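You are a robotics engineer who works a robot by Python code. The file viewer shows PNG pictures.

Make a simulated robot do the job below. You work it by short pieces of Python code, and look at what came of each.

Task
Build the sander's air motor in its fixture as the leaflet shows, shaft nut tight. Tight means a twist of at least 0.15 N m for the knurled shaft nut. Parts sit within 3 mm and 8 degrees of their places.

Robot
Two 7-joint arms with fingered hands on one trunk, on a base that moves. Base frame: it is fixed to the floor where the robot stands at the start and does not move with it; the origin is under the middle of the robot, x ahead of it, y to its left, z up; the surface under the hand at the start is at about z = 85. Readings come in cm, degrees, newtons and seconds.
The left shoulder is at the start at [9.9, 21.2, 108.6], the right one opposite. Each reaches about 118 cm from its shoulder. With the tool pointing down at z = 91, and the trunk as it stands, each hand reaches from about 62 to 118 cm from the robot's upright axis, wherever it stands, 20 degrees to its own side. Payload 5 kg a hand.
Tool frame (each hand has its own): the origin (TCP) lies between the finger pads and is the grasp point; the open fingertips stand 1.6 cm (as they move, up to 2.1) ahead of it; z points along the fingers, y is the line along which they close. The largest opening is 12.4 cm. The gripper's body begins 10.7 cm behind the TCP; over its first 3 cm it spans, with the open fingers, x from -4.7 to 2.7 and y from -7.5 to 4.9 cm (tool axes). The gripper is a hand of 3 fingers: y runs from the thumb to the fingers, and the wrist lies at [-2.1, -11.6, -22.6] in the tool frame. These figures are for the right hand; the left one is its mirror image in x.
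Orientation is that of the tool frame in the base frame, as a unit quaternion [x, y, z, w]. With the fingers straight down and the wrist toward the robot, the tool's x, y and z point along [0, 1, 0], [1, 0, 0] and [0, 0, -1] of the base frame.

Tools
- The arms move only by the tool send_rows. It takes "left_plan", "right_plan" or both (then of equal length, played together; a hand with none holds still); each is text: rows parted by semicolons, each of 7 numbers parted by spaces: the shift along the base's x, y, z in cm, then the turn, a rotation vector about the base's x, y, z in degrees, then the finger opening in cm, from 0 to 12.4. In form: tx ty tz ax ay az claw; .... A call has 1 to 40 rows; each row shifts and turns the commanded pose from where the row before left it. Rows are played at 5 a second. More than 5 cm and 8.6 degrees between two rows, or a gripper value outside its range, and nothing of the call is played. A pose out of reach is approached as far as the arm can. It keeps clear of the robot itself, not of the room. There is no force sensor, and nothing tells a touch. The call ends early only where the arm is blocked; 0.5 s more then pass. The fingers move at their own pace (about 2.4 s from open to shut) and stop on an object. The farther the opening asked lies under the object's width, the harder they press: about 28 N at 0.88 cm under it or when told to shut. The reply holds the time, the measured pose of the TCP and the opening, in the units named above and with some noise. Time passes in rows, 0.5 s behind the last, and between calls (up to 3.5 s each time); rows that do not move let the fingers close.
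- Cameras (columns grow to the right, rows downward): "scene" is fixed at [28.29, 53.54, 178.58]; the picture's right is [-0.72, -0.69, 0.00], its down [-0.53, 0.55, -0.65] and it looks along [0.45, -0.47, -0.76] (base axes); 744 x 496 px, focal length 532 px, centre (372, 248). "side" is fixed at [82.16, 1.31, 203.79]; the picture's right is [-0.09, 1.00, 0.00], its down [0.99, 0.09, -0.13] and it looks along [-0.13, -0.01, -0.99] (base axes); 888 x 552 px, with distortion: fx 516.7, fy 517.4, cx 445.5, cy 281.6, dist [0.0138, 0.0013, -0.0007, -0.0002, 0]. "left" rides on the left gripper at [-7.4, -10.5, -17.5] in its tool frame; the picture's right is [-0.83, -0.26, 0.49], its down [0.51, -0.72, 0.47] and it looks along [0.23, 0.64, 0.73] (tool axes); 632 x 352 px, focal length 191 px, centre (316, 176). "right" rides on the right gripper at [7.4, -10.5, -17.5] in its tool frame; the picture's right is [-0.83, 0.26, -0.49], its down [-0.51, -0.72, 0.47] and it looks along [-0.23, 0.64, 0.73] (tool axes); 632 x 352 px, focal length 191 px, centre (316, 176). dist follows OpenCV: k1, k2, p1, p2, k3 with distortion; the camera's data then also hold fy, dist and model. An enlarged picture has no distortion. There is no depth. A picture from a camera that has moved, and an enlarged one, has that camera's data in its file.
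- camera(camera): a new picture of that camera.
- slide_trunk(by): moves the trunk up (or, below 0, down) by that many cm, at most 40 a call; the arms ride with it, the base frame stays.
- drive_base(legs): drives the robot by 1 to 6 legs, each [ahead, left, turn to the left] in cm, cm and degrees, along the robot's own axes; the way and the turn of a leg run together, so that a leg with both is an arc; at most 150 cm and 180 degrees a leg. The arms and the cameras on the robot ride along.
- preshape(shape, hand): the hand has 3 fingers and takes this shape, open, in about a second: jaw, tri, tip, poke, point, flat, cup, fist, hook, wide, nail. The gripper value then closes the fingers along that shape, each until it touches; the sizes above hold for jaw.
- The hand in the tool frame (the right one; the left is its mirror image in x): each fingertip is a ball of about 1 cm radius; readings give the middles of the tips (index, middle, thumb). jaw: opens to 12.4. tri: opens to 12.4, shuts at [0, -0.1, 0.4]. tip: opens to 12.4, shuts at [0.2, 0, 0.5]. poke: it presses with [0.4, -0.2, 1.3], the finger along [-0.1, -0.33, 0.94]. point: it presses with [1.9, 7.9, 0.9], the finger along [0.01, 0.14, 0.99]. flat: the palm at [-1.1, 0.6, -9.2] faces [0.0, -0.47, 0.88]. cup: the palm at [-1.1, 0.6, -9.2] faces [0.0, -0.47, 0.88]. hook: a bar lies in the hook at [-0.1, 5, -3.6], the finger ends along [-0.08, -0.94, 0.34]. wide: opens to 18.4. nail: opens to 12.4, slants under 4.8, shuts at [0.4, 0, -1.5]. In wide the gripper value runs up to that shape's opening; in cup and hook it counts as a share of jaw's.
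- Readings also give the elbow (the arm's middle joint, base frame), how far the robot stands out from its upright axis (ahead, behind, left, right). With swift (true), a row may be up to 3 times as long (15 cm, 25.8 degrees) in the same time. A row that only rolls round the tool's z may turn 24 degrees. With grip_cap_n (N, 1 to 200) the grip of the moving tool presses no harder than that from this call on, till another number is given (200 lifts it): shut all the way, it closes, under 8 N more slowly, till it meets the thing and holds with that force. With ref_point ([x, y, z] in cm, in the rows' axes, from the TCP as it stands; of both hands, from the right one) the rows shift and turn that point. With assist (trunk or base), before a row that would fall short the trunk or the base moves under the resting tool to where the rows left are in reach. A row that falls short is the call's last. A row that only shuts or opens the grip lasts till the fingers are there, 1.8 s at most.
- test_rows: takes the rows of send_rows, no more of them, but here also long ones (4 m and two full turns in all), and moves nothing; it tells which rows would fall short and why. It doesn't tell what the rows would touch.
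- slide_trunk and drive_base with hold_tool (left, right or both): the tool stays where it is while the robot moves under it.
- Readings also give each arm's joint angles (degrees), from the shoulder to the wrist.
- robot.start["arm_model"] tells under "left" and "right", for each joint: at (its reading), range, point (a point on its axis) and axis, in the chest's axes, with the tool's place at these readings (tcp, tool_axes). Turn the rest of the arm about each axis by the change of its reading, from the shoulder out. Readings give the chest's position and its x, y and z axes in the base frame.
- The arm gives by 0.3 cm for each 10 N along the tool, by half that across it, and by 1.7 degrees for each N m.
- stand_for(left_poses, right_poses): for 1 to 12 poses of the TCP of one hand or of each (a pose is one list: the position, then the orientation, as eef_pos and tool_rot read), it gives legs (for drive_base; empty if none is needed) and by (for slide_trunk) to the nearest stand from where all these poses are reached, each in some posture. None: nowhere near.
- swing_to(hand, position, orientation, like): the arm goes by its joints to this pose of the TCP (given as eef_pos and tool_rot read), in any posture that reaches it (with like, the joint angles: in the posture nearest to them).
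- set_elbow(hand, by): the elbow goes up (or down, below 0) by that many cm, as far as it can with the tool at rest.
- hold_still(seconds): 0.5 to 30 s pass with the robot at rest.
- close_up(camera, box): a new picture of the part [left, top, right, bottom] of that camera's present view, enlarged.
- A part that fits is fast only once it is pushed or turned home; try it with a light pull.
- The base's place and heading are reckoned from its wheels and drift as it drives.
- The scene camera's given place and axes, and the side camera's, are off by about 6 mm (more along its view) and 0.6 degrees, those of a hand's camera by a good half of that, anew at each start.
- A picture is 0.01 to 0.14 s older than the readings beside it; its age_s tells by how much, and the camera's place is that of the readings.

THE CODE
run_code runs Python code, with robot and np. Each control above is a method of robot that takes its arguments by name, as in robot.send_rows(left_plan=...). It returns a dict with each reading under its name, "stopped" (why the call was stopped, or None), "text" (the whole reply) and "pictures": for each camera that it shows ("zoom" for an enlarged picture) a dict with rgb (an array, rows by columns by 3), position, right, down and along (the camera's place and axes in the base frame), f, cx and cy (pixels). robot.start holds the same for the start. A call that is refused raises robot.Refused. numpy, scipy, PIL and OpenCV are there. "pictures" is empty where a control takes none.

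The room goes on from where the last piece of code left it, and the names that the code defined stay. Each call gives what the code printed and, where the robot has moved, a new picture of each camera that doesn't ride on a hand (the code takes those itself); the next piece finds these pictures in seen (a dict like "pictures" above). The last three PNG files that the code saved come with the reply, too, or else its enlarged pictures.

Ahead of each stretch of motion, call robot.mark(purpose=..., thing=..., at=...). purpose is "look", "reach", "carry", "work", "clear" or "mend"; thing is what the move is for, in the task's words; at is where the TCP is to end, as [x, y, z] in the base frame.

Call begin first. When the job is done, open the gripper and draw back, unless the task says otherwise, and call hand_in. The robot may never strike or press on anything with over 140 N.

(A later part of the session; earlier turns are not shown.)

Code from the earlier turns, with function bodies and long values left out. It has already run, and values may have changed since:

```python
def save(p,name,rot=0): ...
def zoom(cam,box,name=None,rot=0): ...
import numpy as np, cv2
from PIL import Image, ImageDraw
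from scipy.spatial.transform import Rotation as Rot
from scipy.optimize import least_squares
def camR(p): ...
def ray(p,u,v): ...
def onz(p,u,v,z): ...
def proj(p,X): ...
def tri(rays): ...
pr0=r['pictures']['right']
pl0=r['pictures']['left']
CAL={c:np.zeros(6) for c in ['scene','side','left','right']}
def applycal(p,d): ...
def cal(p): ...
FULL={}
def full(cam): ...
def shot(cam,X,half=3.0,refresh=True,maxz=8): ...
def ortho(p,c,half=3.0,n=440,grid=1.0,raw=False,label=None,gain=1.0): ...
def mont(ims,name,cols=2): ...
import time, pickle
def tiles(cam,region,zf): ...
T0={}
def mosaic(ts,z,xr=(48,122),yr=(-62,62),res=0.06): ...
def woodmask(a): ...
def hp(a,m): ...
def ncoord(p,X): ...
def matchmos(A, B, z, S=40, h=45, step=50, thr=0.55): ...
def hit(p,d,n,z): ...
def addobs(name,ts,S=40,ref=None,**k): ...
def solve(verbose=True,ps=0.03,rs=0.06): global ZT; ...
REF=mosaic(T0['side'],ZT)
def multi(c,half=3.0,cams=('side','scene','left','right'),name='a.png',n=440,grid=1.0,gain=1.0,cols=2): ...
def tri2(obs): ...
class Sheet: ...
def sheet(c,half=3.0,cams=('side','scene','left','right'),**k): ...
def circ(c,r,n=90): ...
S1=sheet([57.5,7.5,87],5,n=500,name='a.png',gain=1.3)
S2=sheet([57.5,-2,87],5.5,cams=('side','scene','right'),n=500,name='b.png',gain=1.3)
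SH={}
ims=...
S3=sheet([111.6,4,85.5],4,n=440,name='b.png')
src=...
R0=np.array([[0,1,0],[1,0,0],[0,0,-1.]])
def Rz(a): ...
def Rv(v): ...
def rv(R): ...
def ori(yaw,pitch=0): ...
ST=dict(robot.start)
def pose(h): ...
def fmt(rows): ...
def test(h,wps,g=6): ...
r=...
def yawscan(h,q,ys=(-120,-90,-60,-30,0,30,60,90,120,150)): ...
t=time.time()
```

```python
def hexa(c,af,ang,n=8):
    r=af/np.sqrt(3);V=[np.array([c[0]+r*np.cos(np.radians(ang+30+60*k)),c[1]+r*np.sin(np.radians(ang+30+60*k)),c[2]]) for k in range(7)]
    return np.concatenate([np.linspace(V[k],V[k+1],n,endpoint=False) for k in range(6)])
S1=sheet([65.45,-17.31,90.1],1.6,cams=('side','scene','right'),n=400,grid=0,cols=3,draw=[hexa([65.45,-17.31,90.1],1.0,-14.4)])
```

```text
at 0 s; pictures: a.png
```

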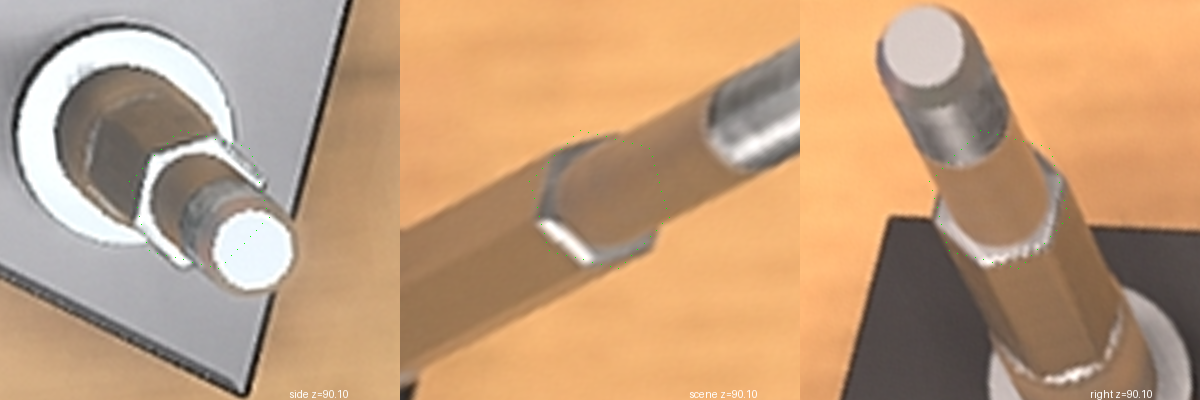

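```python
src='''
def toR(s): return Rv([s[4],s[5],0])@Rz(s[3])@R0
def tostate(p,R,g,yaw0=0):
    M=R@R0.T;z=M[:,2];ax=np.cross([0,0,1],z);n=np.linalg.norm(ax)
    t=ax/n*np.degrees(np.arcsin(min(n,1))) if n>1e-9 else np.zeros(3)
    Y=Rv(t).T@M;yaw=np.degrees(np.arctan2(Y[1,0],Y[0,0]));yaw=(yaw-yaw0+180)%360-180+yaw0
    return np.r_[p,yaw,t[0],t[1],g]
def meas(h): p,R=pose(h);return tostate(p,R,ST[h+'_gripper_width'],CMD[h][3] if h in CMD else 0)
CMD={}
for h_ in('left','right'): CMD[h_]=meas(h_);CMD[h_][3:6]=0;CMD[h_][6]=12.4
LOG=[]
def upd(r):
    for k,v in r.items():
        if k not in('pictures','text'): ST[k]=v
    LOG.append({k:v for k,v in r.items() if k!='pictures'})
    if r.get('stopped'): print('STOPPED:',r['stopped'])
    return r
def W(x=None,y=None,z=None,yaw=None,g=None,v=4.0,tx=None,ty=None,d=None,wait=0,w=7.5,p=None):
    if p is not None: x,y,z=p
    return dict(s=[x,y,z,yaw,tx,ty,g],v=v,d=d,wait=wait,w=w)
def traj(s0,wps,sm=2.0):
    S=[np.array(s0,float)];T=[0.]
    for w in wps:
        s=S[-1].copy()
        for i,v in enumerate(w['s']):
            if v is not None: s[i]=v
        if w['d'] is not None: s[:len(w['d'])]+=w['d']
        e=s-S[-1];n=max(np.linalg.norm(e[:3])/w['v'],np.linalg.norm(e[3:6])/w['w'],abs(e[6])/1.2,0.01)
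        S.append(s);T.append(T[-1]+n)
        if w['wait']: S.append(s);T.append(T[-1]+w['wait'])
    S=np.array(S);T=np.array(T);N=int(np.ceil(T[-1]+sm-1e-6));T=T*(N-sm)/T[-1] if N>sm else T
    k=np.linspace(-sm,0,21);out=[]
    for i in range(1,N+1): out.append([np.interp(i+k,T,S[:,j]).mean() for j in range(7)])
    out=np.array(out);out[-1]=S[-1];return out
def torows(s0,tr):
    rows=[];a=np.array(s0)
    for b in tr:
        rows.append(list(b[:3]-a[:3])+list(rv(toR(b)@toR(a).T))+[float(np.clip(b[6],0,12.4))]);a=b
    return rows
def show(h):
    m=meas(h);print(h,'t',ST['t'],'meas',m.round(2),'err',(m-CMD[h])[:6].round(2),'tips',ST[h+'_fingertips'])
def play(trs,check=False,quiet=False,**kw):
    N=max(len(t) for t in trs.values())
    trs={h:np.vstack([t,np.repeat(t[-1:],N-len(t),0)]) for h,t in trs.items()}
    for i in range(0,N,40):
        a={h+'_plan':fmt(torows(CMD[h],t[i:i+40])) for h,t in trs.items()}
        if check:
            q=robot.test_rows(**a)
            if 'every row is in reach' not in q['text']: raise RuntimeError(q['text'])
        r=upd(robot.send_rows(**a,**kw))
        for h,t in trs.items(): CMD[h]=t[i:i+40][-1].copy()
        if r.get('stopped'):
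            print(r['text'][:600])
            for h in trs: g=CMD[h][6];CMD[h]=meas(h);CMD[h][6]=g
            raise RuntimeError('stopped')
    if not quiet:
        for h in trs: show(h)
    return r
def go(h,*wps,sm=2.0,**kw): return play({h:traj(CMD[h],wps,sm)},**kw)
def go2(L,R_,sm=2.0,**kw): return play({'left':traj(CMD['left'],L,sm),'right':traj(CMD['right'],R_,sm)},**kw)
def grip(h,g,n=1,**kw):
    s=CMD[h].copy();s[6]=g;return play({h:np.array([s]*n)},**kw)
def shape(h,s):
    r=upd(robot.preshape(shape=s,hand=h));CMD[h][6]=min(12.4,round(ST[h+'_gripper_width'],1));show(h);return r
def mark(purpose,thing,at): robot.mark(purpose=purpose,thing=thing,at=[round(float(v),1) for v in at[:3]])
'''
open('h7.py','w').write(src); exec(src)
mark('reach','shaft',[65.45,-17.3,89.3])
r=shape('right','tip');print(r['text'])
r=go('right',W(65.45,-17.3,97,yaw=15.6,g=3.5),check=True);print(r['text'])
p=full('right');save(p,'a.png')
```

```text
right t 0.9 meas [ 59.84 -32.83 110.01   0.     0.    -0.16  11.9 ] err [-0.01  0.    0.    0.    0.   -0.16] tips [[0.13, 6.74, 0.39], [-1.32, -0.32, -5.21], [0.01, -7.19, 0.11]]
t: 0.9
left_eef_pos: [71.0, 32.96, 114.05]
left_tool_rot: [0.707, 0.708, 0.0, 0.0]
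left_gripper_width: 12.37
left_shape: jaw
left_fingertips: [[-0.92, 7.06, 0.41], [1.61, 7.06, 0.51], [0.02, -7.12, 0.15]]
left_joint angles: [108.4, 48.9, -25.6, 110.2, 62.7, -115.2, 35.6]
left_elbow: [42.0, 56.23, 101.79]
right_eef_pos: [59.84, -32.83, 110.01]
right_tool_rot: [0.707, 0.707, 0.001, 0.001]
right_gripper_width: 11.9
right_shape: tip
right_fingertips: [[0.13, 6.74, 0.39], [-1.32, -0.32, -5.21], [0.01, -7.19, 0.11]]
right_joint angles: [102.9, 63.5, -24.5, 127.6, -104.1, 109.8, -132.6]
right_elbow: [31.98, -63.44, 102.71]
trunk travel left (down, up): [-27.5, 28.8]
robot x, y, heading: [-0.07, -0.03, 0.5]
stands out: [80.6, 29.7, 65.9, 72.9]
chest position: [8.35, 0.07, 109.83]
chest axes: [[0.8074, 0.0, -0.59], [0.0, 1.0, 0.0], [0.59, 0.0, 0.8074]]
right t 3.2 meas [ 65.1  -17.25  96.99  15.27  -0.18   0.14   3.79] err [-0.35  0.05 -0.01 -0.33 -0.18  0.14] tips [[0.2, 2.56, 0.42], [-1.28, -0.4, -5.79], [0.05, -2.79, 0.34]]
t: 3.2
left_eef_pos: [70.99, 32.95, 114.06]
left_tool_rot: [0.707, 0.708, 0.0, 0.0]
left_gripper_width: 12.37
left_shape: jaw
left_fingertips: [[-0.92, 7.06, 0.41], [1.61, 7.06, 0.51], [0.02, -7.12, 0.15]]
left_joint angles: [108.3, 48.9, -25.6, 110.2, 62.6, -115.1, 35.6]
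left_elbow: [41.8, 56.2, 101.55]
right_eef_pos: [65.1, -17.25, 96.99]
right_tool_rot: [0.607, 0.795, -0.002, 0.0]
right_gripper_width: 3.79
right_shape: tip
right_fingertips: [[0.2, 2.56, 0.42], [-1.28, -0.4, -5.79], [0.05, -2.79, 0.34]]
right_joint angles: [101.8, 53.1, -45.0, 129.3, -115.6, 95.1, -132.9]
right_elbow: [38.72, -57.85, 98.32]
right joints allow a turn about the tool's z of: [310.0, -30.0]
trunk travel left (down, up): [-27.5, 28.8]
robot x, y, heading: [-0.07, -0.03, 0.5]
stands out: [80.6, 29.7, 65.9, 67.0]
chest position: [8.22, 0.19, 109.83]
chest axes: [[0.8078, 0.0, -0.5894], [0.0001, 1.0, 0.0], [0.5894, 0.0, 0.8078]]
a.png (632, 352)
at 3 s; pictures: scene, side, a.png
```

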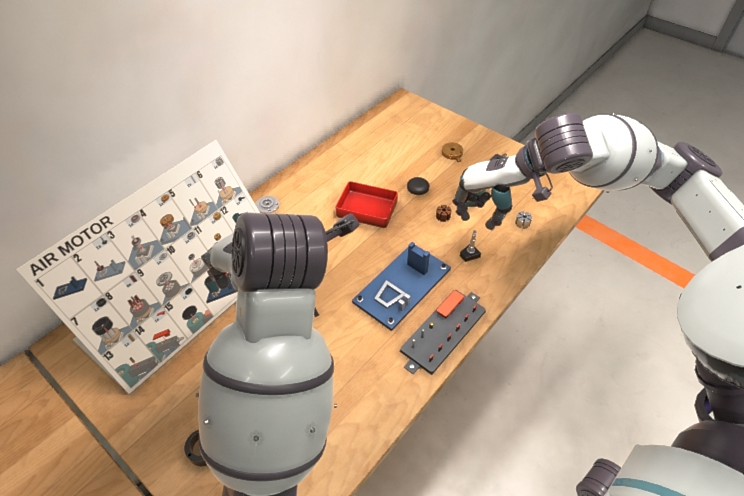

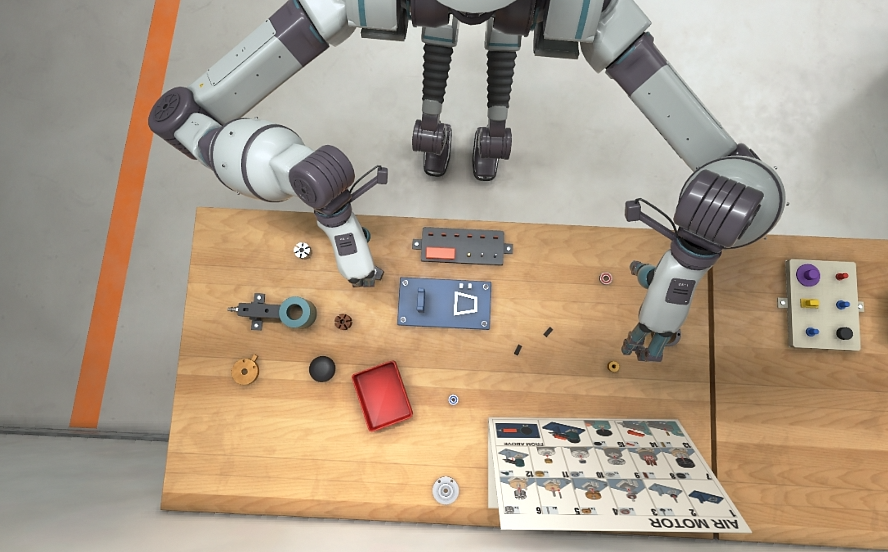

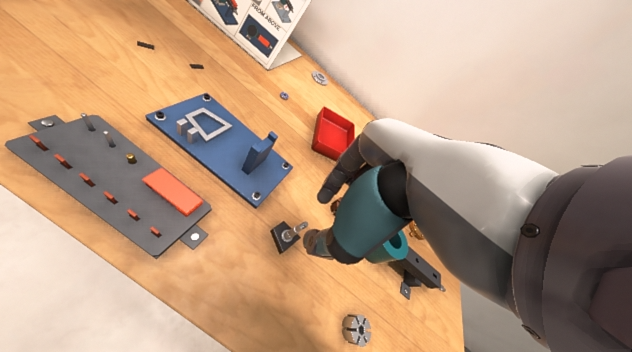

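```python
MOUNT={}
for h,p0 in(('right',pr0),('left',pl0)):
    P=np.array(robot.start[h+'_eef_pos']);R=Rot.from_quat(robot.start[h+'_tool_rot']).as_matrix()
    print(h,R.T@(p0['position']-P),camR(p0)@R)
p=full('right');P,R=pose('right');print(R.T@(p['position']-P),camR(p)@R,p['position'])
p=full('left');P,R=pose('left');print(R.T@(p['position']-P),camR(p)@R,p['position'])
T1=tiles('right',[0,0,460,352],2.5)
addobs('right1',T1,S=10,step=40,thr=0.5)
E=solve()
```

```text
right [  7.46 -10.6  -17.54] [[-0.83   0.263 -0.492]
 [-0.507 -0.723  0.469]
 [-0.232  0.639  0.734]]
left [ -7.265 -10.46  -17.51 ] [[-0.83  -0.263  0.492]
 [ 0.508 -0.72   0.472]
 [ 0.231  0.642  0.731]]
[  7.386 -10.746 -17.484] [[-0.829  0.263 -0.494]
 [-0.509 -0.72   0.471]
 [-0.232  0.642  0.731]] [ 52.83 -12.9  114.49]
[ -7.265 -10.47  -17.51 ] [[-0.83  -0.263  0.492]
 [ 0.508 -0.72   0.472]
 [ 0.231  0.642  0.731]] [ 60.53  25.67 131.57]
right1 176 median shift [-0.096  0.04   0.   ] corr 0.9301896
scene [-0.028  0.273 -0.293  0.014  0.183 -0.313] sd [0.166 0.141 0.216 0.013 0.077 0.09 ]
side [-0.117 -0.353  0.362 -0.401  0.084  0.388] sd [0.147 0.174 0.235 0.028 0.025 0.117]
left [ 0.154 -0.311 -0.369  0.313  0.014  0.056] sd [0.14  0.132 0.197 0.081 0.08  0.1  ]
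right [-0.099 -0.003  0.167 -0.063  0.287 -0.131] sd [0.125 0.131 0.2   0.071 0.069 0.094]
ZT 84.66484962476781 0.23430733932727407
scene0 324 mad [0.002 0.005] w 0.08 
left0 286 mad [0.002 0.005] w 0.09 [ 0.003 -0.006 -0.002  0.018  0.001  0.003]
right0 274 mad [0.003 0.007] w 0.1 [-0.003  0.002 -0.019 -0.007 -0.053 -0.009]
right1 176 mad [0.005 0.007] w 0.13 [ 0.002 -0.002  0.02   0.003  0.07   0.001]
at 3 s; pictures: 291_zoom.png, 292_zoom.png, 293_zoom.png
```

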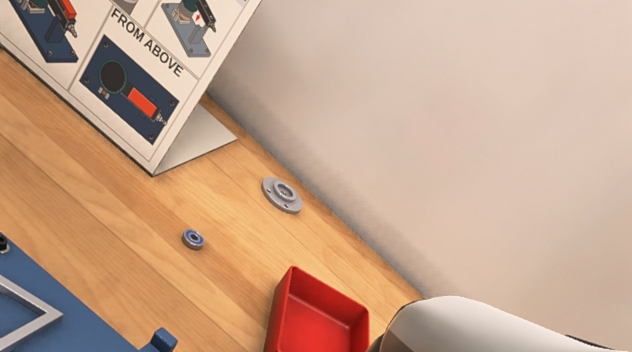

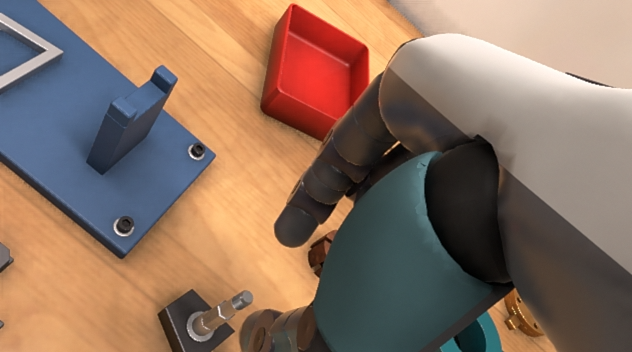

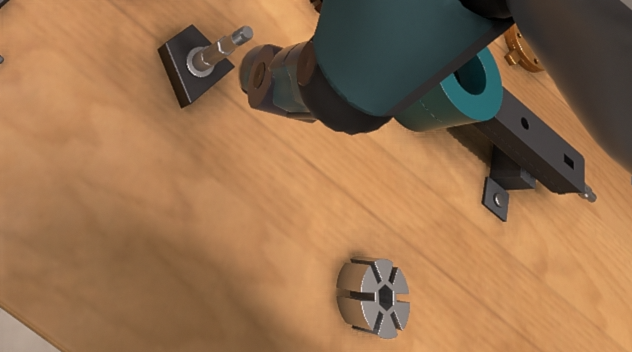

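```python
src='''
def sph(p,c,r,n=60):
    o=cal(p)['position'];d=np.array(c)-o;d/=np.linalg.norm(d);a=np.cross(d,[0,0,1.]);a/=np.linalg.norm(a);b=np.cross(d,a)
    t=np.linspace(0,2*np.pi,n,endpoint=False);return c+r*(np.outer(np.cos(t),a)+np.outer(np.sin(t),b))
class Look:
    # upright pinhole views aimed at c; half cm at c
    def __init__(s,c,half=3.,cams=('scene','side','left','right'),n=440,cols=2,name='a.png',draw=(),balls=(),gain=1.3,ps=None):
        s.n,s.cols,s.c=n,cols,np.array(c,float);s.ps=ps or [shot(k,c,half*1.35) for k in cams];s.V=[];s.ims=[]
        for p in s.ps:
            q=cal(p);o=q['position'];d=s.c-o;D=np.linalg.norm(d);d/=D
            up=np.array([1.,0,0]) if d[2]<-0.93 and p['cam']=='side' else np.array([0,0,1.])
            r=np.cross(d,up);r/=np.linalg.norm(r);dn=np.cross(d,r)
            V=dict(position=o,right=r,down=dn,along=d,f=n/2/half*D,cx=n/2,cy=n/2);s.V.append(V)
            g=(np.arange(n)+.5-n/2)/V['f'];X=o+10*(d+g[None,:,None]*r+g[:,None,None]*dn)
            uv=(proj(q,X)-0.5).astype(np.float32);a=cv2.remap(p['rgb'],uv[...,0],uv[...,1],cv2.INTER_CUBIC)
            s.ims.append((255*(a/255.)**(1/gain)).astype(np.uint8))
        if name: s.plot(name,draw,balls)
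    def plot(s,name='a.png',draw=(),balls=()):
        out=[]
        for p,V,a in zip(s.ps,s.V,s.ims):
            im=Image.fromarray(a);d=ImageDraw.Draw(im);d.text((3,3),p['cam'],fill=(255,255,0))
            for cur in list(draw)+[sph(p,np.array(b[:3]),b[3]) for b in balls]:
                uv=proj(V,np.atleast_2d(cur))-0.5
                if len(uv)==1: u,v=uv[0];d.line([u-4,v,u+4,v],fill=(0,255,0));d.line([u,v-4,u,v+4],fill=(0,255,0))
                else:
                    for u,v in uv: d.rectangle([u-.5,v-.5,u+.5,v+.5],fill=(0,255,0))
            out.append(im)
        mont(out,name,s.cols)
    def ray(s,u,v):
        k=int(v//s.n)*s.cols+int(u//s.n);return ray(s.V[k],u%s.n+.5,v%s.n+.5)
    def tri(s,*uv):
        X,e=tri([s.ray(*k) for k in uv]);return X,np.round(e,3)
    def onz(s,u,v,z):
        o,d=s.ray(u,v);return o+d*(z-o[2])/d[2]
def tips(h,P=None,R=None):
    if P is None: P,R=pose(h)
    return P+np.array(ST[h+'_fingertips'])@R.T
'''
open('h8.py','w').write(src); exec(src)
tp=tips('right');print(tp)
L=Look([65.2,-17.2,96.5],5,cams=('scene','side','left','right'),n=480,balls=[list(t)+[1.0] for t in tp],gain=1.6)
print(ST['t'],FULL['right']['position'])
```

```text
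[[ 67.516 -16.384  96.561]
 [ 65.065 -18.572 102.784]
 [ 62.395 -17.938  96.659]]
3.2 [ 52.83 -12.9  114.49]
at 3 s; pictures: a.png
```

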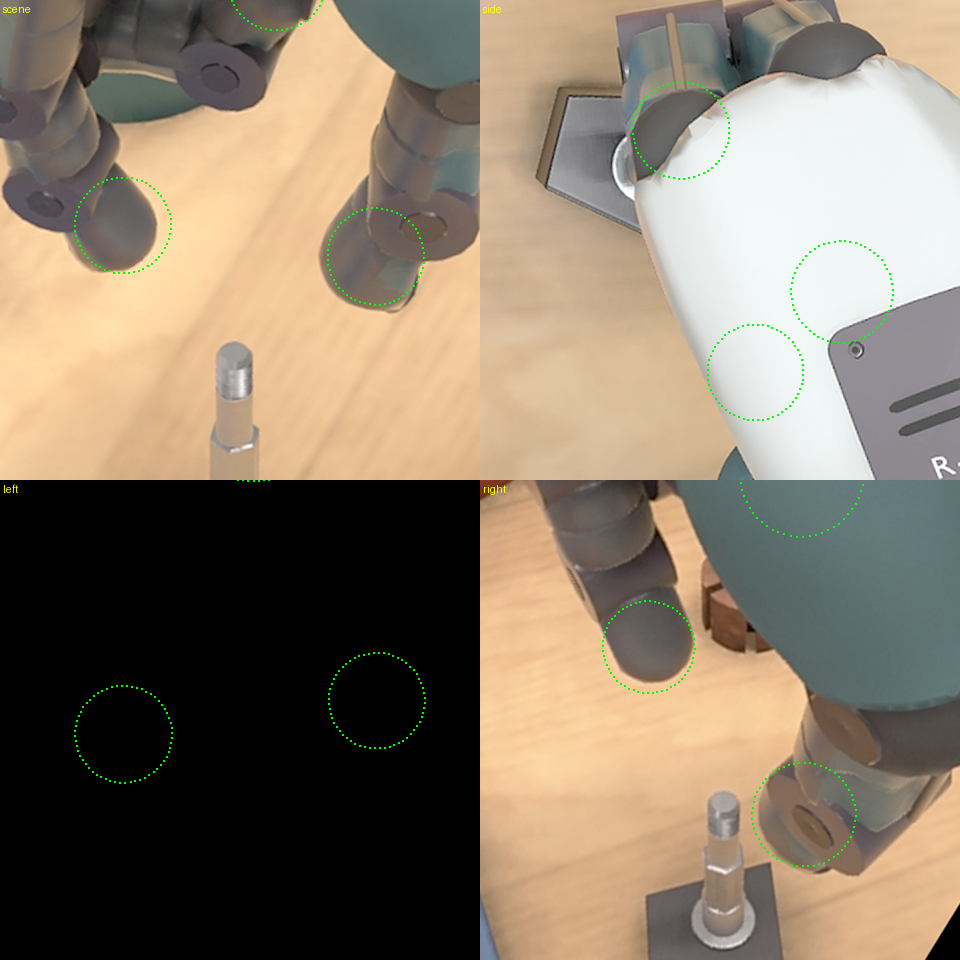

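```python
src='''
CAL['scene']=np.array([-0.2,0.337,-0.461,0.014,0.143,-0.358]);CAL['side']=np.array([-0.07,-0.276,0.21,-0.405,0.076,0.327]);ZT=84.5335
CAL0={'left':np.array([0.042,-0.276,-0.284,0.286,-0.013,0.013]),'right':np.array([-0.148,0.011,0.148,-0.035,0.191,-0.175])}
def cal(p): return applycal(p,p['d'] if 'd' in p else CAL[p['cam']])
_shot=shot
def shot(cam,X,half=3.0,**k):
    z=_shot(cam,X,half,**k);z['d']=CAL[cam].copy();return z
def fitpose(p,n,XB,Wm,d0):
    def f(d):
        w=np.einsum('nij,nj->ni',Wm,(hit(p,d,n,ZT)-XB)[:,:2]).ravel();return np.r_[w/(1+(w/0.8)**2)**0.4,(d-d0)/3]
    s=least_squares(f,d0,x_scale=0.1);e=(hit(p,s.x,n,ZT)-XB)[:,:2]
    return s.x,np.median(abs(e),0),np.sqrt(np.diag(np.linalg.inv(s.jac.T@s.jac)))*0.25
def crop(M,xr,yr):
    a,xs,ys=M;i=np.where((xs>=xr[0])&(xs<=xr[1]))[0];j=np.where((ys>=yr[0])&(ys<=yr[1]))[0]
    return a[i[0]:i[-1]+1,j[0]:j[-1]+1],xs[i],ys[j]
def mos2(ts,xs,ys):
    X=np.stack(np.broadcast_arrays(xs[:,None],ys[None,:],np.full((len(xs),len(ys)),ZT)),-1).astype(np.float32)
    q=cal(ts[0]);c=(X-q['position'].astype(np.float32))@camR(q).T.astype(np.float32);dep=np.maximum(c[...,2],1e-3)
    nx,ny=c[...,0]/dep,c[...,1]/dep;acc=np.zeros(X.shape,np.uint8)
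    for p in ts:
        H,W_=p['rgb'].shape[:2];u=(p['cx']+p['f']*nx-.5).astype(np.float32);v=(p['cy']+p['f']*ny-.5).astype(np.float32)
        m=(u>1)&(v>1)&(u<W_-2)&(v<H-2);acc[m]=cv2.remap(p['rgb'],u,v,cv2.INTER_LINEAR)[m]
    return acc,xs,ys
DATA=[]
def reg(h,ts=None,st=None,cmd=None,quiet=False):
    if ts is None: ts=tiles(h,[0,0,442,352] if h=='right' else [190,0,632,352],2.2)
    st=st or ST;cmd=CMD[h].copy() if cmd is None else cmd
    p={k:v for k,v in ts[0].items() if k not in('rgb','d')};d=CAL0[h].copy();o=p['position']
    B=crop(REF,(o[0]-20,o[0]+52),(o[1]-45,o[1]+45))
    for S_,step in((22,50),(5,36)):
        for t in ts: t['d']=d
        m=matchmos(mos2(ts,B[1],B[2]),B,ZT,S=S_,step=step,thr=0.55,h=36)
        XA,XB,Wm,c=m;n=ncoord(ts[0],XA);d,mad,sd=fitpose(p,n,XB,Wm,d)
    CAL[h]=d;q=applycal(p,d)
    DATA.append(dict(h=h,t=st['t'],C=q['position'],RC=camR(q).T,cmd=cmd,P=np.array(st[h+'_eef_pos']),R=Rot.from_quat(st[h+'_tool_rot']).as_matrix(),nomC=p['position'],nomR=camR(p).T,tips=np.array(st[h+'_fingertips']),joints=st[h+'_joint angles'],n=len(n)))
    if not quiet: print('reg',h,len(n),'mad',mad,'sd',sd[:3].max().round(3),sd[3:].max().round(3),'d',d)
    return DATA[-1]
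'''
open('h9.py','w').write(src); exec(src)
REF=mosaic(T0['side'],ZT)
t=time.time()
reg('left',T0['left'],robot.start,np.r_[robot.start['left_eef_pos'],0,0,0,12.4])
reg('right',T0['right'],robot.start,np.r_[robot.start['right_eef_pos'],0,0,0,12.4])
reg('right',T1);reg('left');print(time.time()-t)
for D in DATA:
    Rc=toR(D['cmd'])
    print(D['h'],D['t'],'cmd:',Rc.T@(D['C']-D['cmd'][:3]),'read:',D['R'].T@(D['C']-D['P']),'rot cmd',rv(Rc.T@D['RC']),'read',rv(D['R'].T@D['RC']))
```

```text
reg left 273 mad [0.004 0.008] sd 0.007 0.007 d [ 0.04  -0.273 -0.282  0.299 -0.015  0.021]
reg right 177 mad [0.005 0.014] sd 0.007 0.006 d [-0.168  0.024  0.152 -0.053  0.188 -0.188]
reg right 194 mad [0.007 0.012] sd 0.004 0.005 d [-0.166 -0.015  0.239 -0.041  0.331 -0.17 ]
reg left 271 mad [0.003 0.008] sd 0.007 0.007 d [ 0.037 -0.274 -0.277  0.298 -0.023  0.019]
14.149576902389526
left 0.0 cmd: [ -7.517 -10.444 -17.826] read: [ -7.502 -10.455 -17.826] rot cmd [ -31.851  -48.535 -144.345] read [ -31.806  -48.541 -144.272]
right 0.0 cmd: [  7.552 -10.614 -17.305] read: [  7.552 -10.565 -17.335] rot cmd [-31.477  48.913 144.313] read [-31.424  48.701 144.36 ]
right 3.2 cmd: [  7.72  -10.852 -17.24 ] read: [  7.476 -10.626 -17.234] rot cmd [-31.651  48.524 144.443] read [-31.36   48.835 144.163]
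left 3.2 cmd: [ -7.524 -10.459 -17.834] read: [ -7.499 -10.46  -17.824] rot cmd [ -31.858  -48.54  -144.331] read [ -31.813  -48.546 -144.258]
at 3 s; pictures: 304_zoom.png, 305_zoom.png, 306_zoom.png
```

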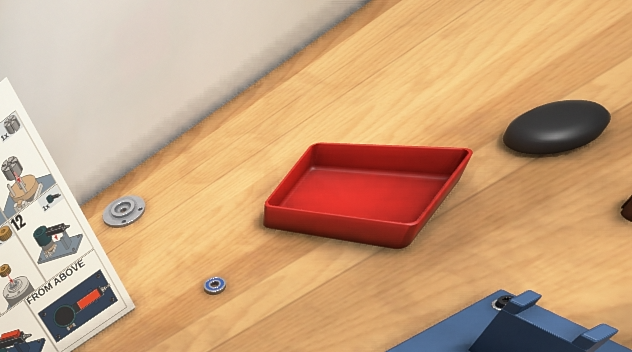

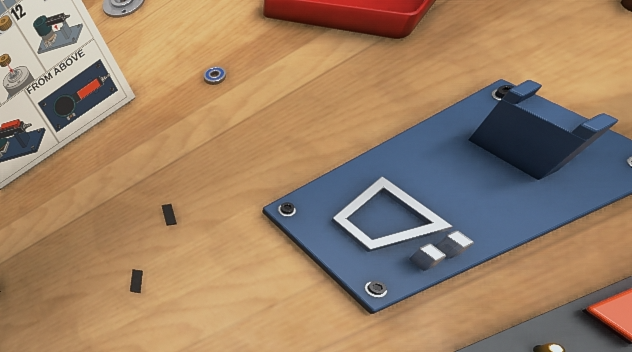

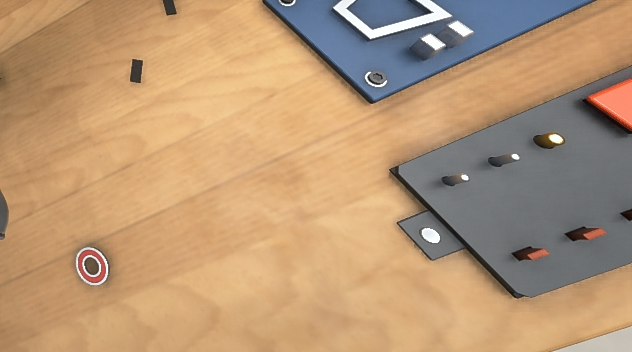

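```python
def blank(): Image.new('RGB',(8,8)).save('z.png')
def dat(D):
    Rc=toR(D['cmd'])
    print(D['h'],D['t'],'cmd:',Rc.T@(D['C']-D['cmd'][:3]),'read:',D['R'].T@(D['C']-D['P']),'rot cmd',rv(Rc.T@D['RC']),'read',rv(D['R'].T@D['RC']))
r=go('right',W(65.68,-17.45,89.8,g=2.6,v=2.0))
dat(reg('right'))
tp=tips('right');print(tp)
L=Look([65.45,-17.3,89.3],3.5,cams=('scene','right'),n=480,balls=[list(t)+[1.0] for t in tp],gain=1.6)
```

```text
right t 4.8 meas [ 65.67 -17.49  89.78  15.27  -0.25   0.05   2.56] err [-0.01 -0.04 -0.02 -0.33 -0.25  0.05] tips [[0.17, 2.34, 0.67], [-1.26, -0.5, -5.69], [0.0, -2.5, 0.38]]
reg right 109 mad [0.006 0.014] sd 0.006 0.007 d [-0.258  0.046  0.139 -0.086  0.28  -0.169]
right 4.8 cmd: [  7.519 -10.571 -17.139] read: [  7.426 -10.627 -17.168] rot cmd [-31.694  48.571 144.479] read [-31.27   48.824 144.263]
[[ 67.882 -16.712  89.105]
 [ 65.524 -18.812  95.476]
 [ 63.258 -18.15   89.405]]
at 5 s; pictures: scene, side, a.png
```

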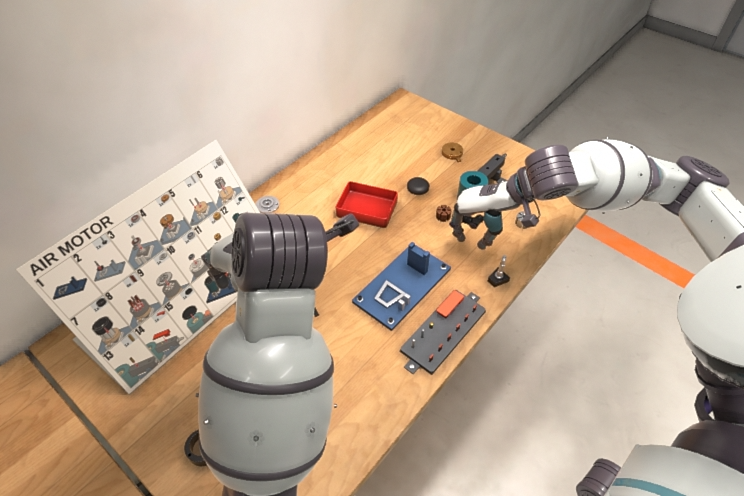

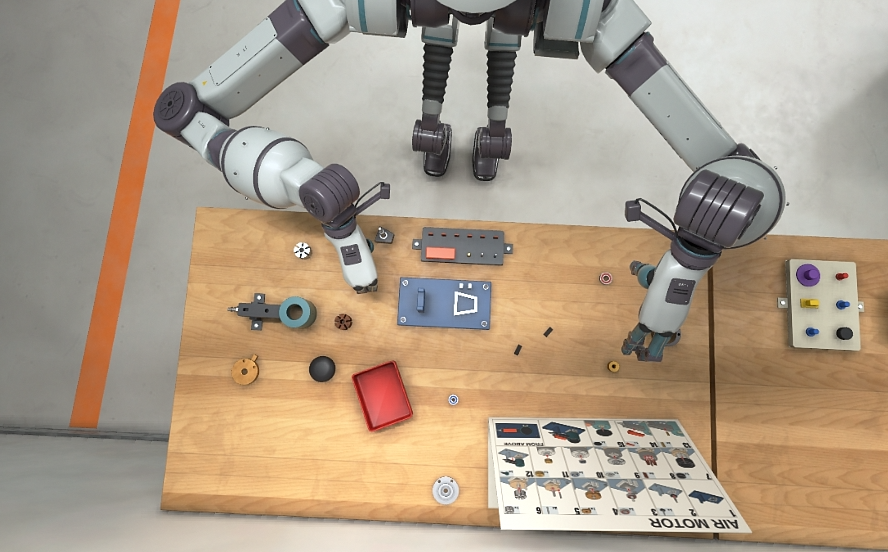

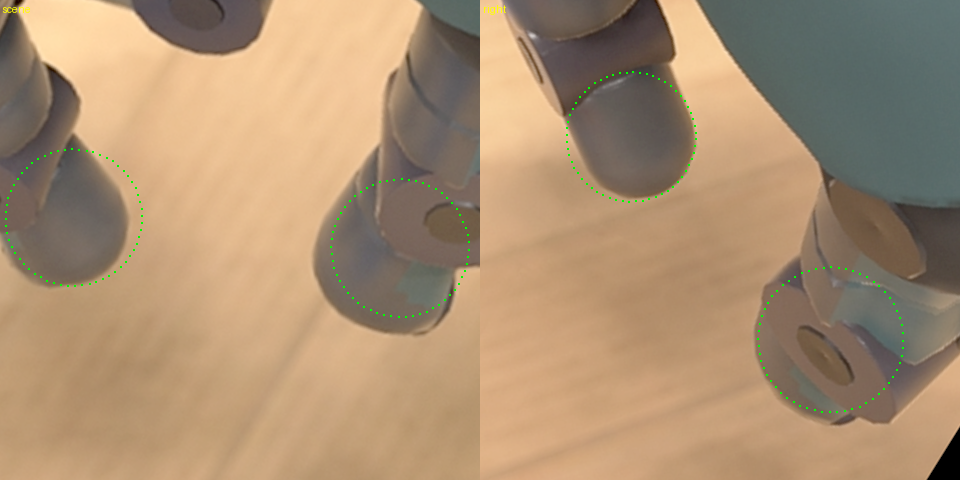

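```python
L=Look([65.6,-17.6,92.5],5.5,cams=('scene','right'),n=520,gain=1.8,draw=[circ([65.45,-17.31,92.63],0.4,20)])
c=onz(cal(FULL['side']),384,235,86.1);print(c)
S1=sheet([c[0],c[1],86.1],5,cams=('side','scene','right'),n=440,name='b.png',cols=3,gain=1.4)
```

```text
[ 56.571 -15.74   86.1  ]
at 5 s; pictures: a.png, b.png
```

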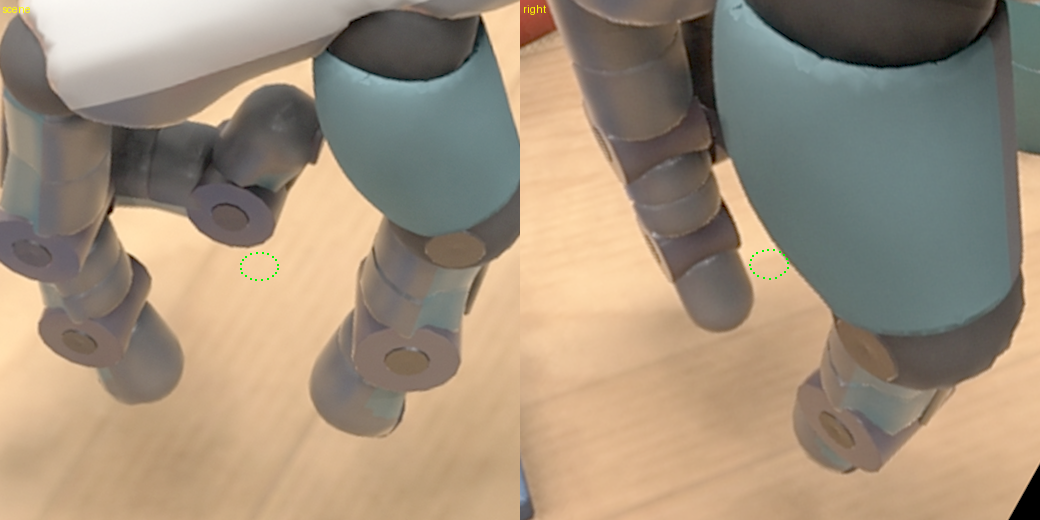

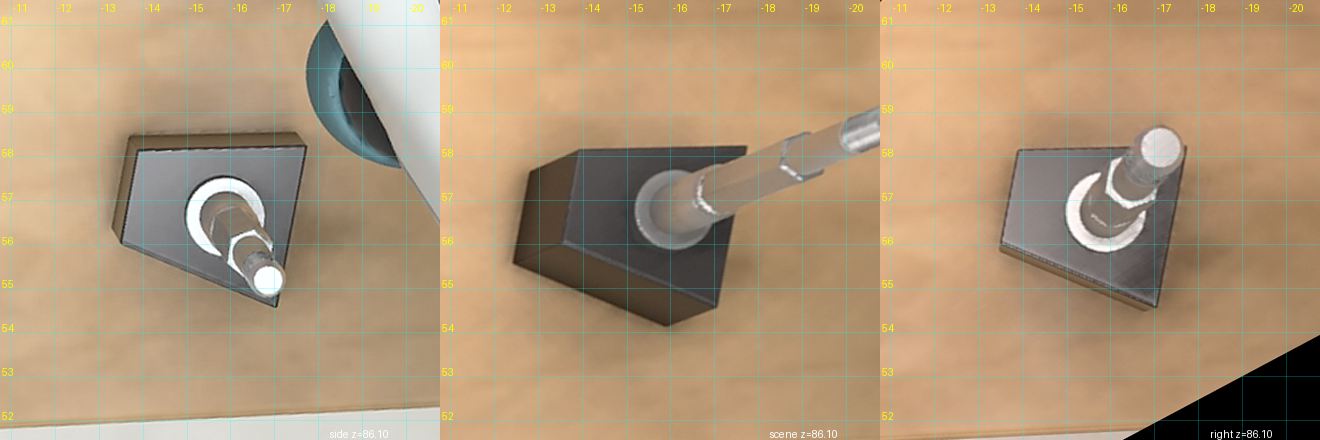

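```python
def toolhit(h,rayod,axis,val,P=None,R=None):
    if P is None: P,R=pose(h)
    o,d=rayod;o=R.T@(o-P);d=R.T@d;return o+d*(val-o[axis])/d[axis]
for x in(-0.3,-0.5): print('knuckle',toolhit('right',L.ray(230,217),0,x))
print('mid tip',toolhit('right',L.ray(272,130),0,-1.3))
P,R=pose('right')
print('index DIP',R.T@(L.tri((78,341),(656,245))[0]-P),'thumb IP',R.T@(L.tri((406,361),(837,430))[0]-P),L.tri((406,361),(837,430))[1])
print('thumb MP',R.T@(L.tri((455,249),(863,346))[0]-P),L.tri((455,249),(863,346))[1])
print('index tip',R.T@(L.tri((141,364),(717,295))[0]-P),L.tri((141,364),(717,295))[1])
cs=[S1.tri((138,151),(580,150),(1018,150)),S1.tri((306,146),(747,146),(1187,147)),S1.tri((277,307),(717,307),(1158,307)),S1.tri((122,242),(563,242),(1002,243))]
print(cs);print('top',S1.tri((268,281),(1160,146)),'collar',S1.tri((226,215),(675,210),(1105,211)))
c=np.array([k[0] for k in cs]);a=(c[1]+c[2]-c[0]-c[3])/2;print('yaw',np.degrees(np.arctan2(a[1],a[0]))+90,np.degrees(np.arctan2(*(c[1]-c[2])[1::-1])))
blank()
```

```text
knuckle [-0.3    0.576 -3.668]
knuckle [-0.5    0.622 -3.451]
mid tip [-1.3   -0.114 -5.44 ]
index DIP [ 0.974  3.665 -0.493] thumb IP [ 0.966 -3.501 -1.458] [0.007 0.007]
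thumb MP [ 1.515 -4.546 -5.765] [0.023 0.023]
index tip [0.008 2.537 1.032] [0.047 0.047]
[(array([ 58.139, -13.88 ,  86.16 ]), array([0.006, 0.006, 0.001])), (array([ 58.237, -17.724,  86.102]), array([0.016, 0.009, 0.017])), (array([ 54.578, -17.061,  86.091]), array([0.01 , 0.004, 0.013])), (array([ 56.049, -13.521,  86.116]), array([0.013, 0.008, 0.015]))]
top (array([ 56.702, -15.805,  92.842]), array([0.003, 0.003])) collar (array([ 56.716, -15.844,  86.398]), array([0.021, 0.03 , 0.019]))
yaw -10.538543136366684 -10.265915908707088
at 5 s; pictures: z.png
```

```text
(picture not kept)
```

```python
SH0=np.array([56.70,-15.83]);Y=19.6
def tcp_for(c,yaw,off): return np.array(c[:2])-(ori(yaw)@np.array([off[0],off[1],0]))[:2]
q=tcp_for(SH0,Y,(0.08,0.0));print(q)
mark('mend','shaft',[q[0],q[1],90.25])
r=go('right',W(z=96,g=3.2,v=3),W(q[0],q[1],96,yaw=Y+0.3,v=3),W(z=93.5,v=2),W(z=90.25,v=1.0),check=True)
dat(reg('right'))
tp=tips('right');print(tp)
L=Look([56.7,-15.83,90],4,cams=('scene','right'),n=480,balls=[list(t)+[1.0] for t in tp],gain=1.6)
```

```text
[ 56.727 -15.905]
right t 7.5 meas [ 56.73 -15.72  90.13  19.95   0.13   0.19   2.95] err [ 0.    0.19 -0.12  0.05  0.13  0.19] tips [[0.19, 2.61, 0.63], [-1.26, -0.5, -5.69], [0.04, -2.73, 0.37]]
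reg right 114 mad [0.006 0.01 ] sd 0.007 0.007 d [-0.228  0.15   0.121  0.018  0.309 -0.102]
right 7.5 cmd: [  7.604 -10.681 -17.179] read: [  7.497 -10.78  -17.25 ] rot cmd [-31.304  48.725 144.297] read [-31.603  48.824 144.214]
[[ 59.116 -14.649  89.495]
 [ 56.709 -17.088  95.817]
 [ 54.149 -16.613  89.766]]
at 8 s; pictures: scene, side, a.png
```

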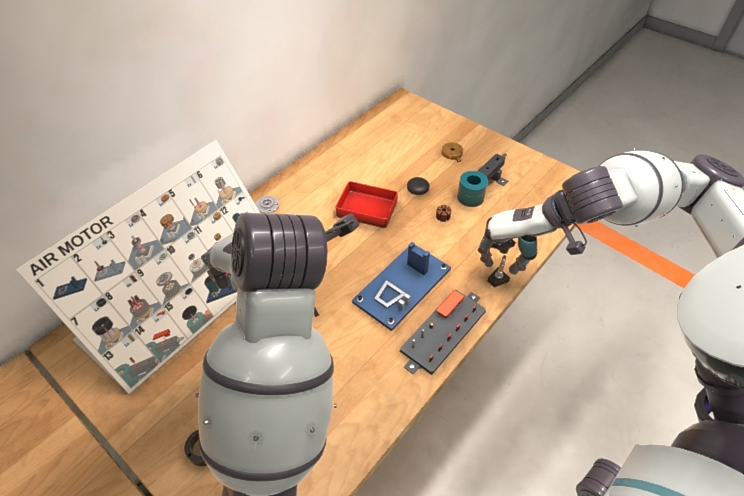

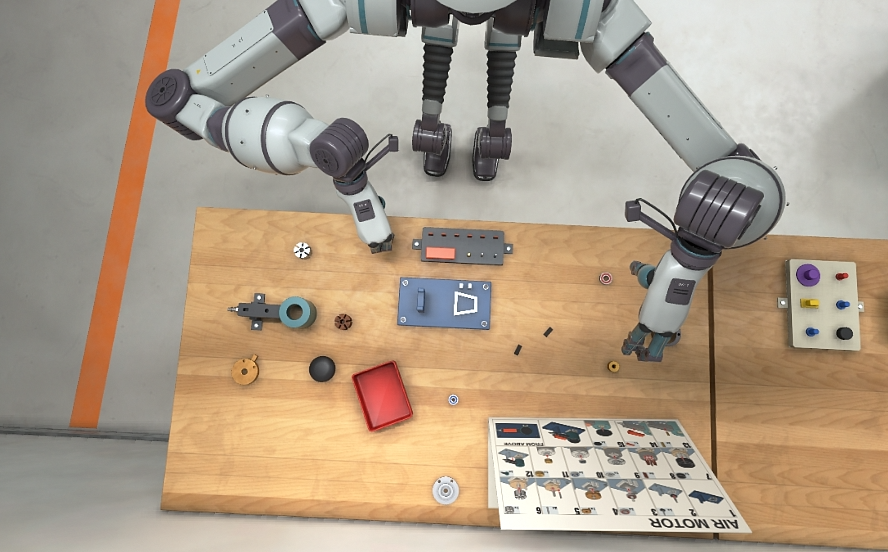

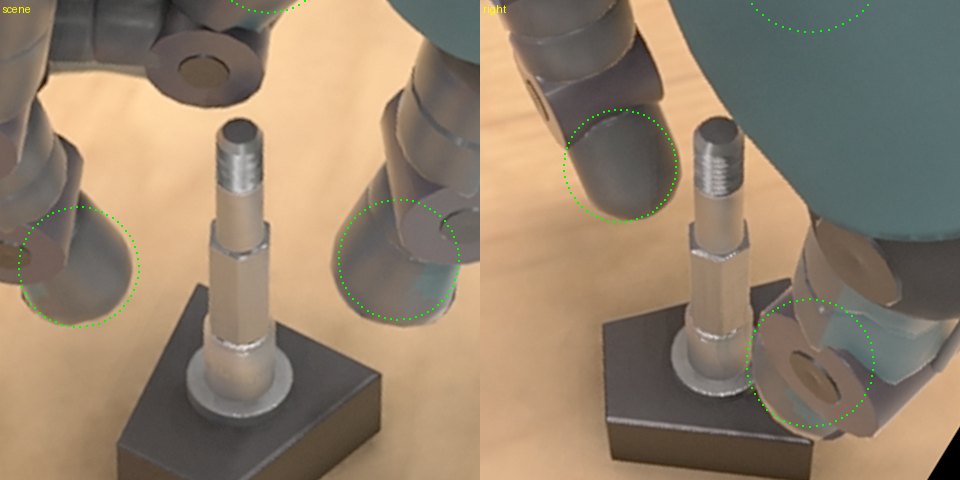

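```python
src='''
MNT={'right':(np.array([7.52,-10.62,-17.2]),Rv([-31.5,48.72,144.3])),'left':(np.array([-7.5,-10.45,-17.83]),Rv([-31.83,-48.54,-144.3]))}
def vis(h,D=None):
    D=D or [d for d in DATA if d['h']==h][-1];R=D['RC']@MNT[h][1].T;return D['C']-R@MNT[h][0],R
def vstate(h):
    P,R=vis(h);return tostate(P,R,CMD[h][6],CMD[h][3])
def intool(h,X): P,R=vis(h);return (np.array(X)-P)@R
def fromtool(h,X): P,R=vis(h);return P+np.array(X)@R.T
def loc(h):
    D=reg(h,quiet=True);v=vstate(h);print(h,'n',D['n'],'vis',v[:6].round(2),'vis-cmd',(v-CMD[h])[:6].round(2),'vis-read',(v-meas(h))[:6].round(2));return v
'''
open('h10.py','w').write(src); exec(src)
for nm,a,b in(('index',(78,272),(628,171)),('thumb',(393,262),(818,372)),('top',(240,130),(718,130))):
    X,e=L.tri(a,b);print(nm,X,intool('right',X),e)
print(vstate('right'))
blank()
```

```text
index [ 59.203 -14.788  89.196] [0.068 2.77  1.01 ] [0.013 0.013]
thumb [ 54.287 -16.831  89.312] [-0.172 -2.548  0.896] [0.074 0.074]
top [ 56.677 -15.804  92.785] [-0.017  0.046 -2.578] [0.011 0.011]
[ 56.624 -15.8    90.207  19.976   0.099   0.071   3.2  ]
at 8 s; pictures: z.png
```

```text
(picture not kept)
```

```python
mark('reach','shaft',CMD['right'])
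r=grip('right',0,grip_cap_n=16)
v=loc('right')
L=Look([56.7,-15.83,89],4.5,cams=('scene','right'),n=480,gain=1.6,draw=[circ([56.69,-15.82,92.8],0.3,16),c])
```

```text
right t 9.2 meas [ 56.71 -15.69  90.1   19.95   0.07   0.09   0.36] err [-0.02  0.22 -0.15  0.05  0.07  0.09] tips [[0.33, 0.95, 0.7], [-1.21, -0.51, -6.34], [-0.2, -1.47, 0.26]]
right n 118 vis [ 56.59 -15.76  90.17  19.97   0.1    0.06] vis-cmd [-0.13  0.14 -0.08  0.07  0.1   0.06] vis-read [-0.12 -0.07  0.07  0.02  0.04 -0.03]
at 9 s; pictures: scene, side, a.png
```

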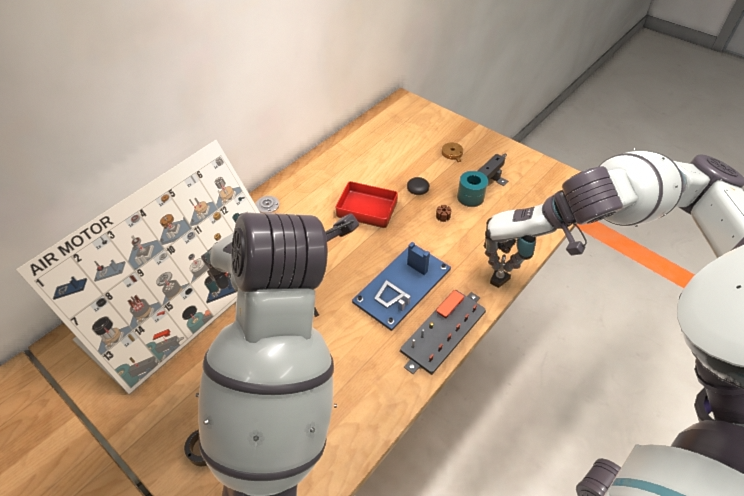

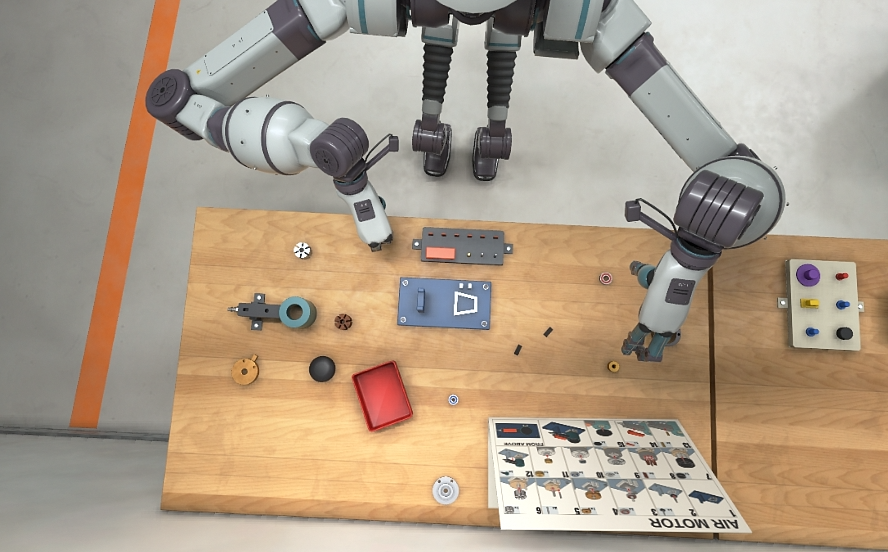

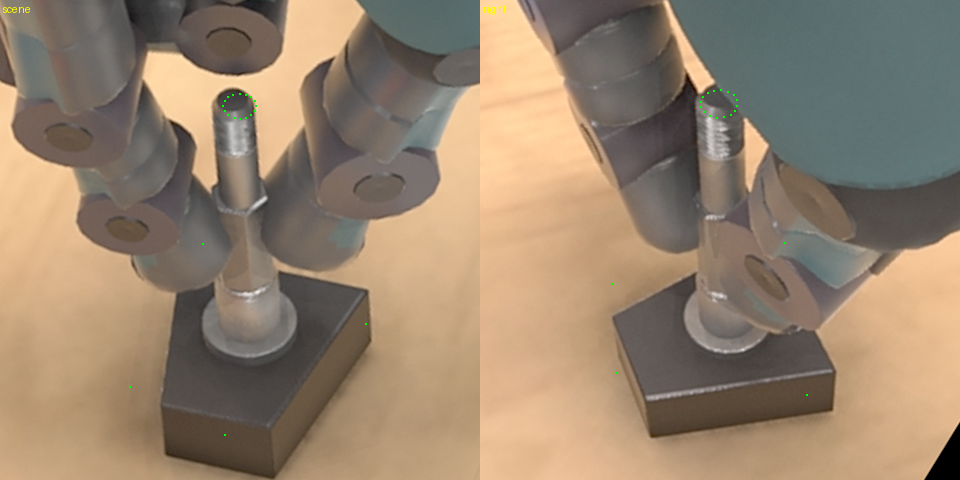

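```python
src='''
def fitbody(model,obs,x0):
    # model: dict name->point ; obs: list (name,ray) ; x: pos + rotvec(deg) premultiplying Rz(yaw)
    def f(x):
        R=Rv([x[4],x[5],0])@Rz(x[3]);return np.concatenate([np.cross(x[:3]+R@model[k]-o,d) for k,(o,d) in obs])
    s=least_squares(f,np.array(x0,float));return s.x,np.linalg.norm(s.fun.reshape(-1,3),axis=1).round(2)
def place(x,pts): return x[:3]+np.atleast_2d(pts)@(Rv([x[4],x[5],0])@Rz(x[3])).T
def poly(V,n=10,close=True):
    V=[np.array(v,float) for v in V];V=V+V[:1] if close else V
    return np.concatenate([np.linspace(V[k],V[k+1],n,endpoint=False) for k in range(len(V)-1)])
'''
open('h11.py','w').write(src); exec(src)
cm=(c-[56.70,-15.83,ZT])@Rz(-10.4);print(cm)
SM=dict(a=[1.06,2.19,1.58],b=[1.86,-1.61,1.58],c=[-1.86,-1.61,1.58],d=[-1.06,2.19,1.58],top=[0,0,8.22],col=[0,0,1.87])
for k in 'abcd': SM[k+'0']=SM[k][:2]+[0]
SM={k:np.array(v,float) for k,v in SM.items()}
obs=[('a',L.ray(162,403)),('d',L.ray(277,424)),('c',L.ray(369,289)),('d0',L.ray(274,478)),('a0',L.ray(165,456)),('top',L.ray(235,101)),('col',L.ray(250,320)),
     ('a',L.ray(613,318)),('d',L.ray(647,399)),('c',L.ray(835,371)),('d0',L.ray(651,437)),('c0',L.ray(833,410))]
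x,e=fitbody(SM,obs,[56.7,-15.8,ZT,10,0,0]);print(x,e)
def shaftdraw(x): return [place(x,poly([SM[k] for k in 'abcd'])),place(x,poly([SM[k+'0'] for k in 'abcd'])),place(x,circ([0,0,8.22],.3,12)),place(x,circ([0,0,1.87],.9,24))]
L.plot(draw=shaftdraw(x))
print(intool('right',place(x,[0,0,5.0])))
```

```text
[[ 1.064  2.178  1.627]
 [ 1.853 -1.585  1.569]
 [-1.865 -1.594  1.557]
 [-1.057  2.154  1.582]]
[ 56.466 -16.018  84.637   5.358  -0.736   2.257] [0.05 0.13 0.05 0.03 0.06 0.04 0.01 0.05 0.04 0.07 0.01 0.02]
[[-0.203  0.001  0.541]]
at 9 s; pictures: a.png
```

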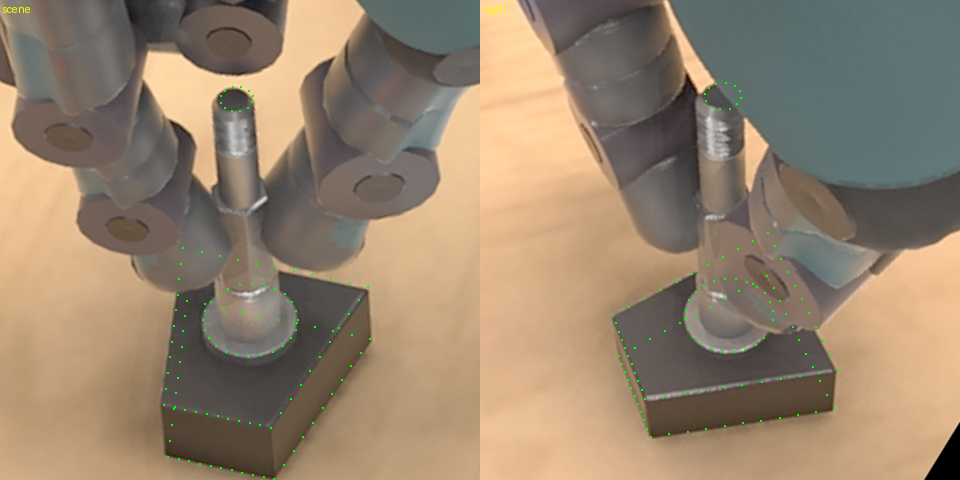

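```python
src='''
A=np.array([70.71,4.35]);FY=2.8
def bodyR(x): return Rv([x[4],x[5],0])@Rz(x[3])
def tool_for(h,x,xt):
    # tool state (table frame) that brings the held body from pose x to pose xt
    P,R=vis(h);D=bodyR(xt)@bodyR(x).T
    return tostate(np.array(xt[:3])+D@(P-x[:3]),D@R,CMD[h][6],CMD[h][3]+xt[3]-x[3])
def cmd_for(h,x,xt):
    s=tool_for(h,x,xt)-(vstate(h)-CMD[h]);s[6]=CMD[h][6];return s
def WS(s,dz=0,**k): return W(s[0],s[1],s[2]+dz,yaw=s[3],tx=s[4],ty=s[5],**k)
def moved(h,x,D0):
    # body pose now, if it has not slipped since record D0
    P0,R0_=vis(h,D0);P,R=vis(h);D=R@R0_.T
    return tostate(P+D@(x[:3]-P0),D@bodyR(x)@R0,0,x[3])[:6]
'''
open('h12.py','w').write(src); exec(src)
D0=DATA[-1];x0=x.copy()
s=cmd_for('right',x,np.r_[A,87.3,FY,0,0]);print(s)
mark('carry','shaft',s-[0,0,1.6,0,0,0,0])
r=go('right',W(z=93,v=1.5),W(z=96,v=3),WS(s,3.0,v=3.5),WS(s,v=1.2),check=True)
v=loc('right');x=moved('right',x0,D0);print(x)
L=Look([A[0],A[1],90],5.2,cams=('scene','right','left','side'),n=480,gain=1.5,draw=shaftdraw(x))
```

```text
[70.761  4.395 92.916 17.345  0.637 -2.292  0.   ]
right t 12.7 meas [70.69  4.51 92.95 17.41  0.6  -2.29  0.47] err [-0.07  0.11  0.03  0.06 -0.04  0.01] tips [[0.63, 0.94, 0.46], [-1.36, -0.21, -7.12], [0.22, -1.43, 0.31]]
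right n 197 vis [70.64  4.62 92.96 17.43  0.68 -2.26] vis-cmd [-0.12  0.23  0.05  0.08  0.04  0.03] vis-read [-0.05  0.11  0.01  0.02  0.08  0.02]
[70.725  4.431 87.424  2.808 -0.066 -0.032]
at 13 s; pictures: scene, side, a.png
```

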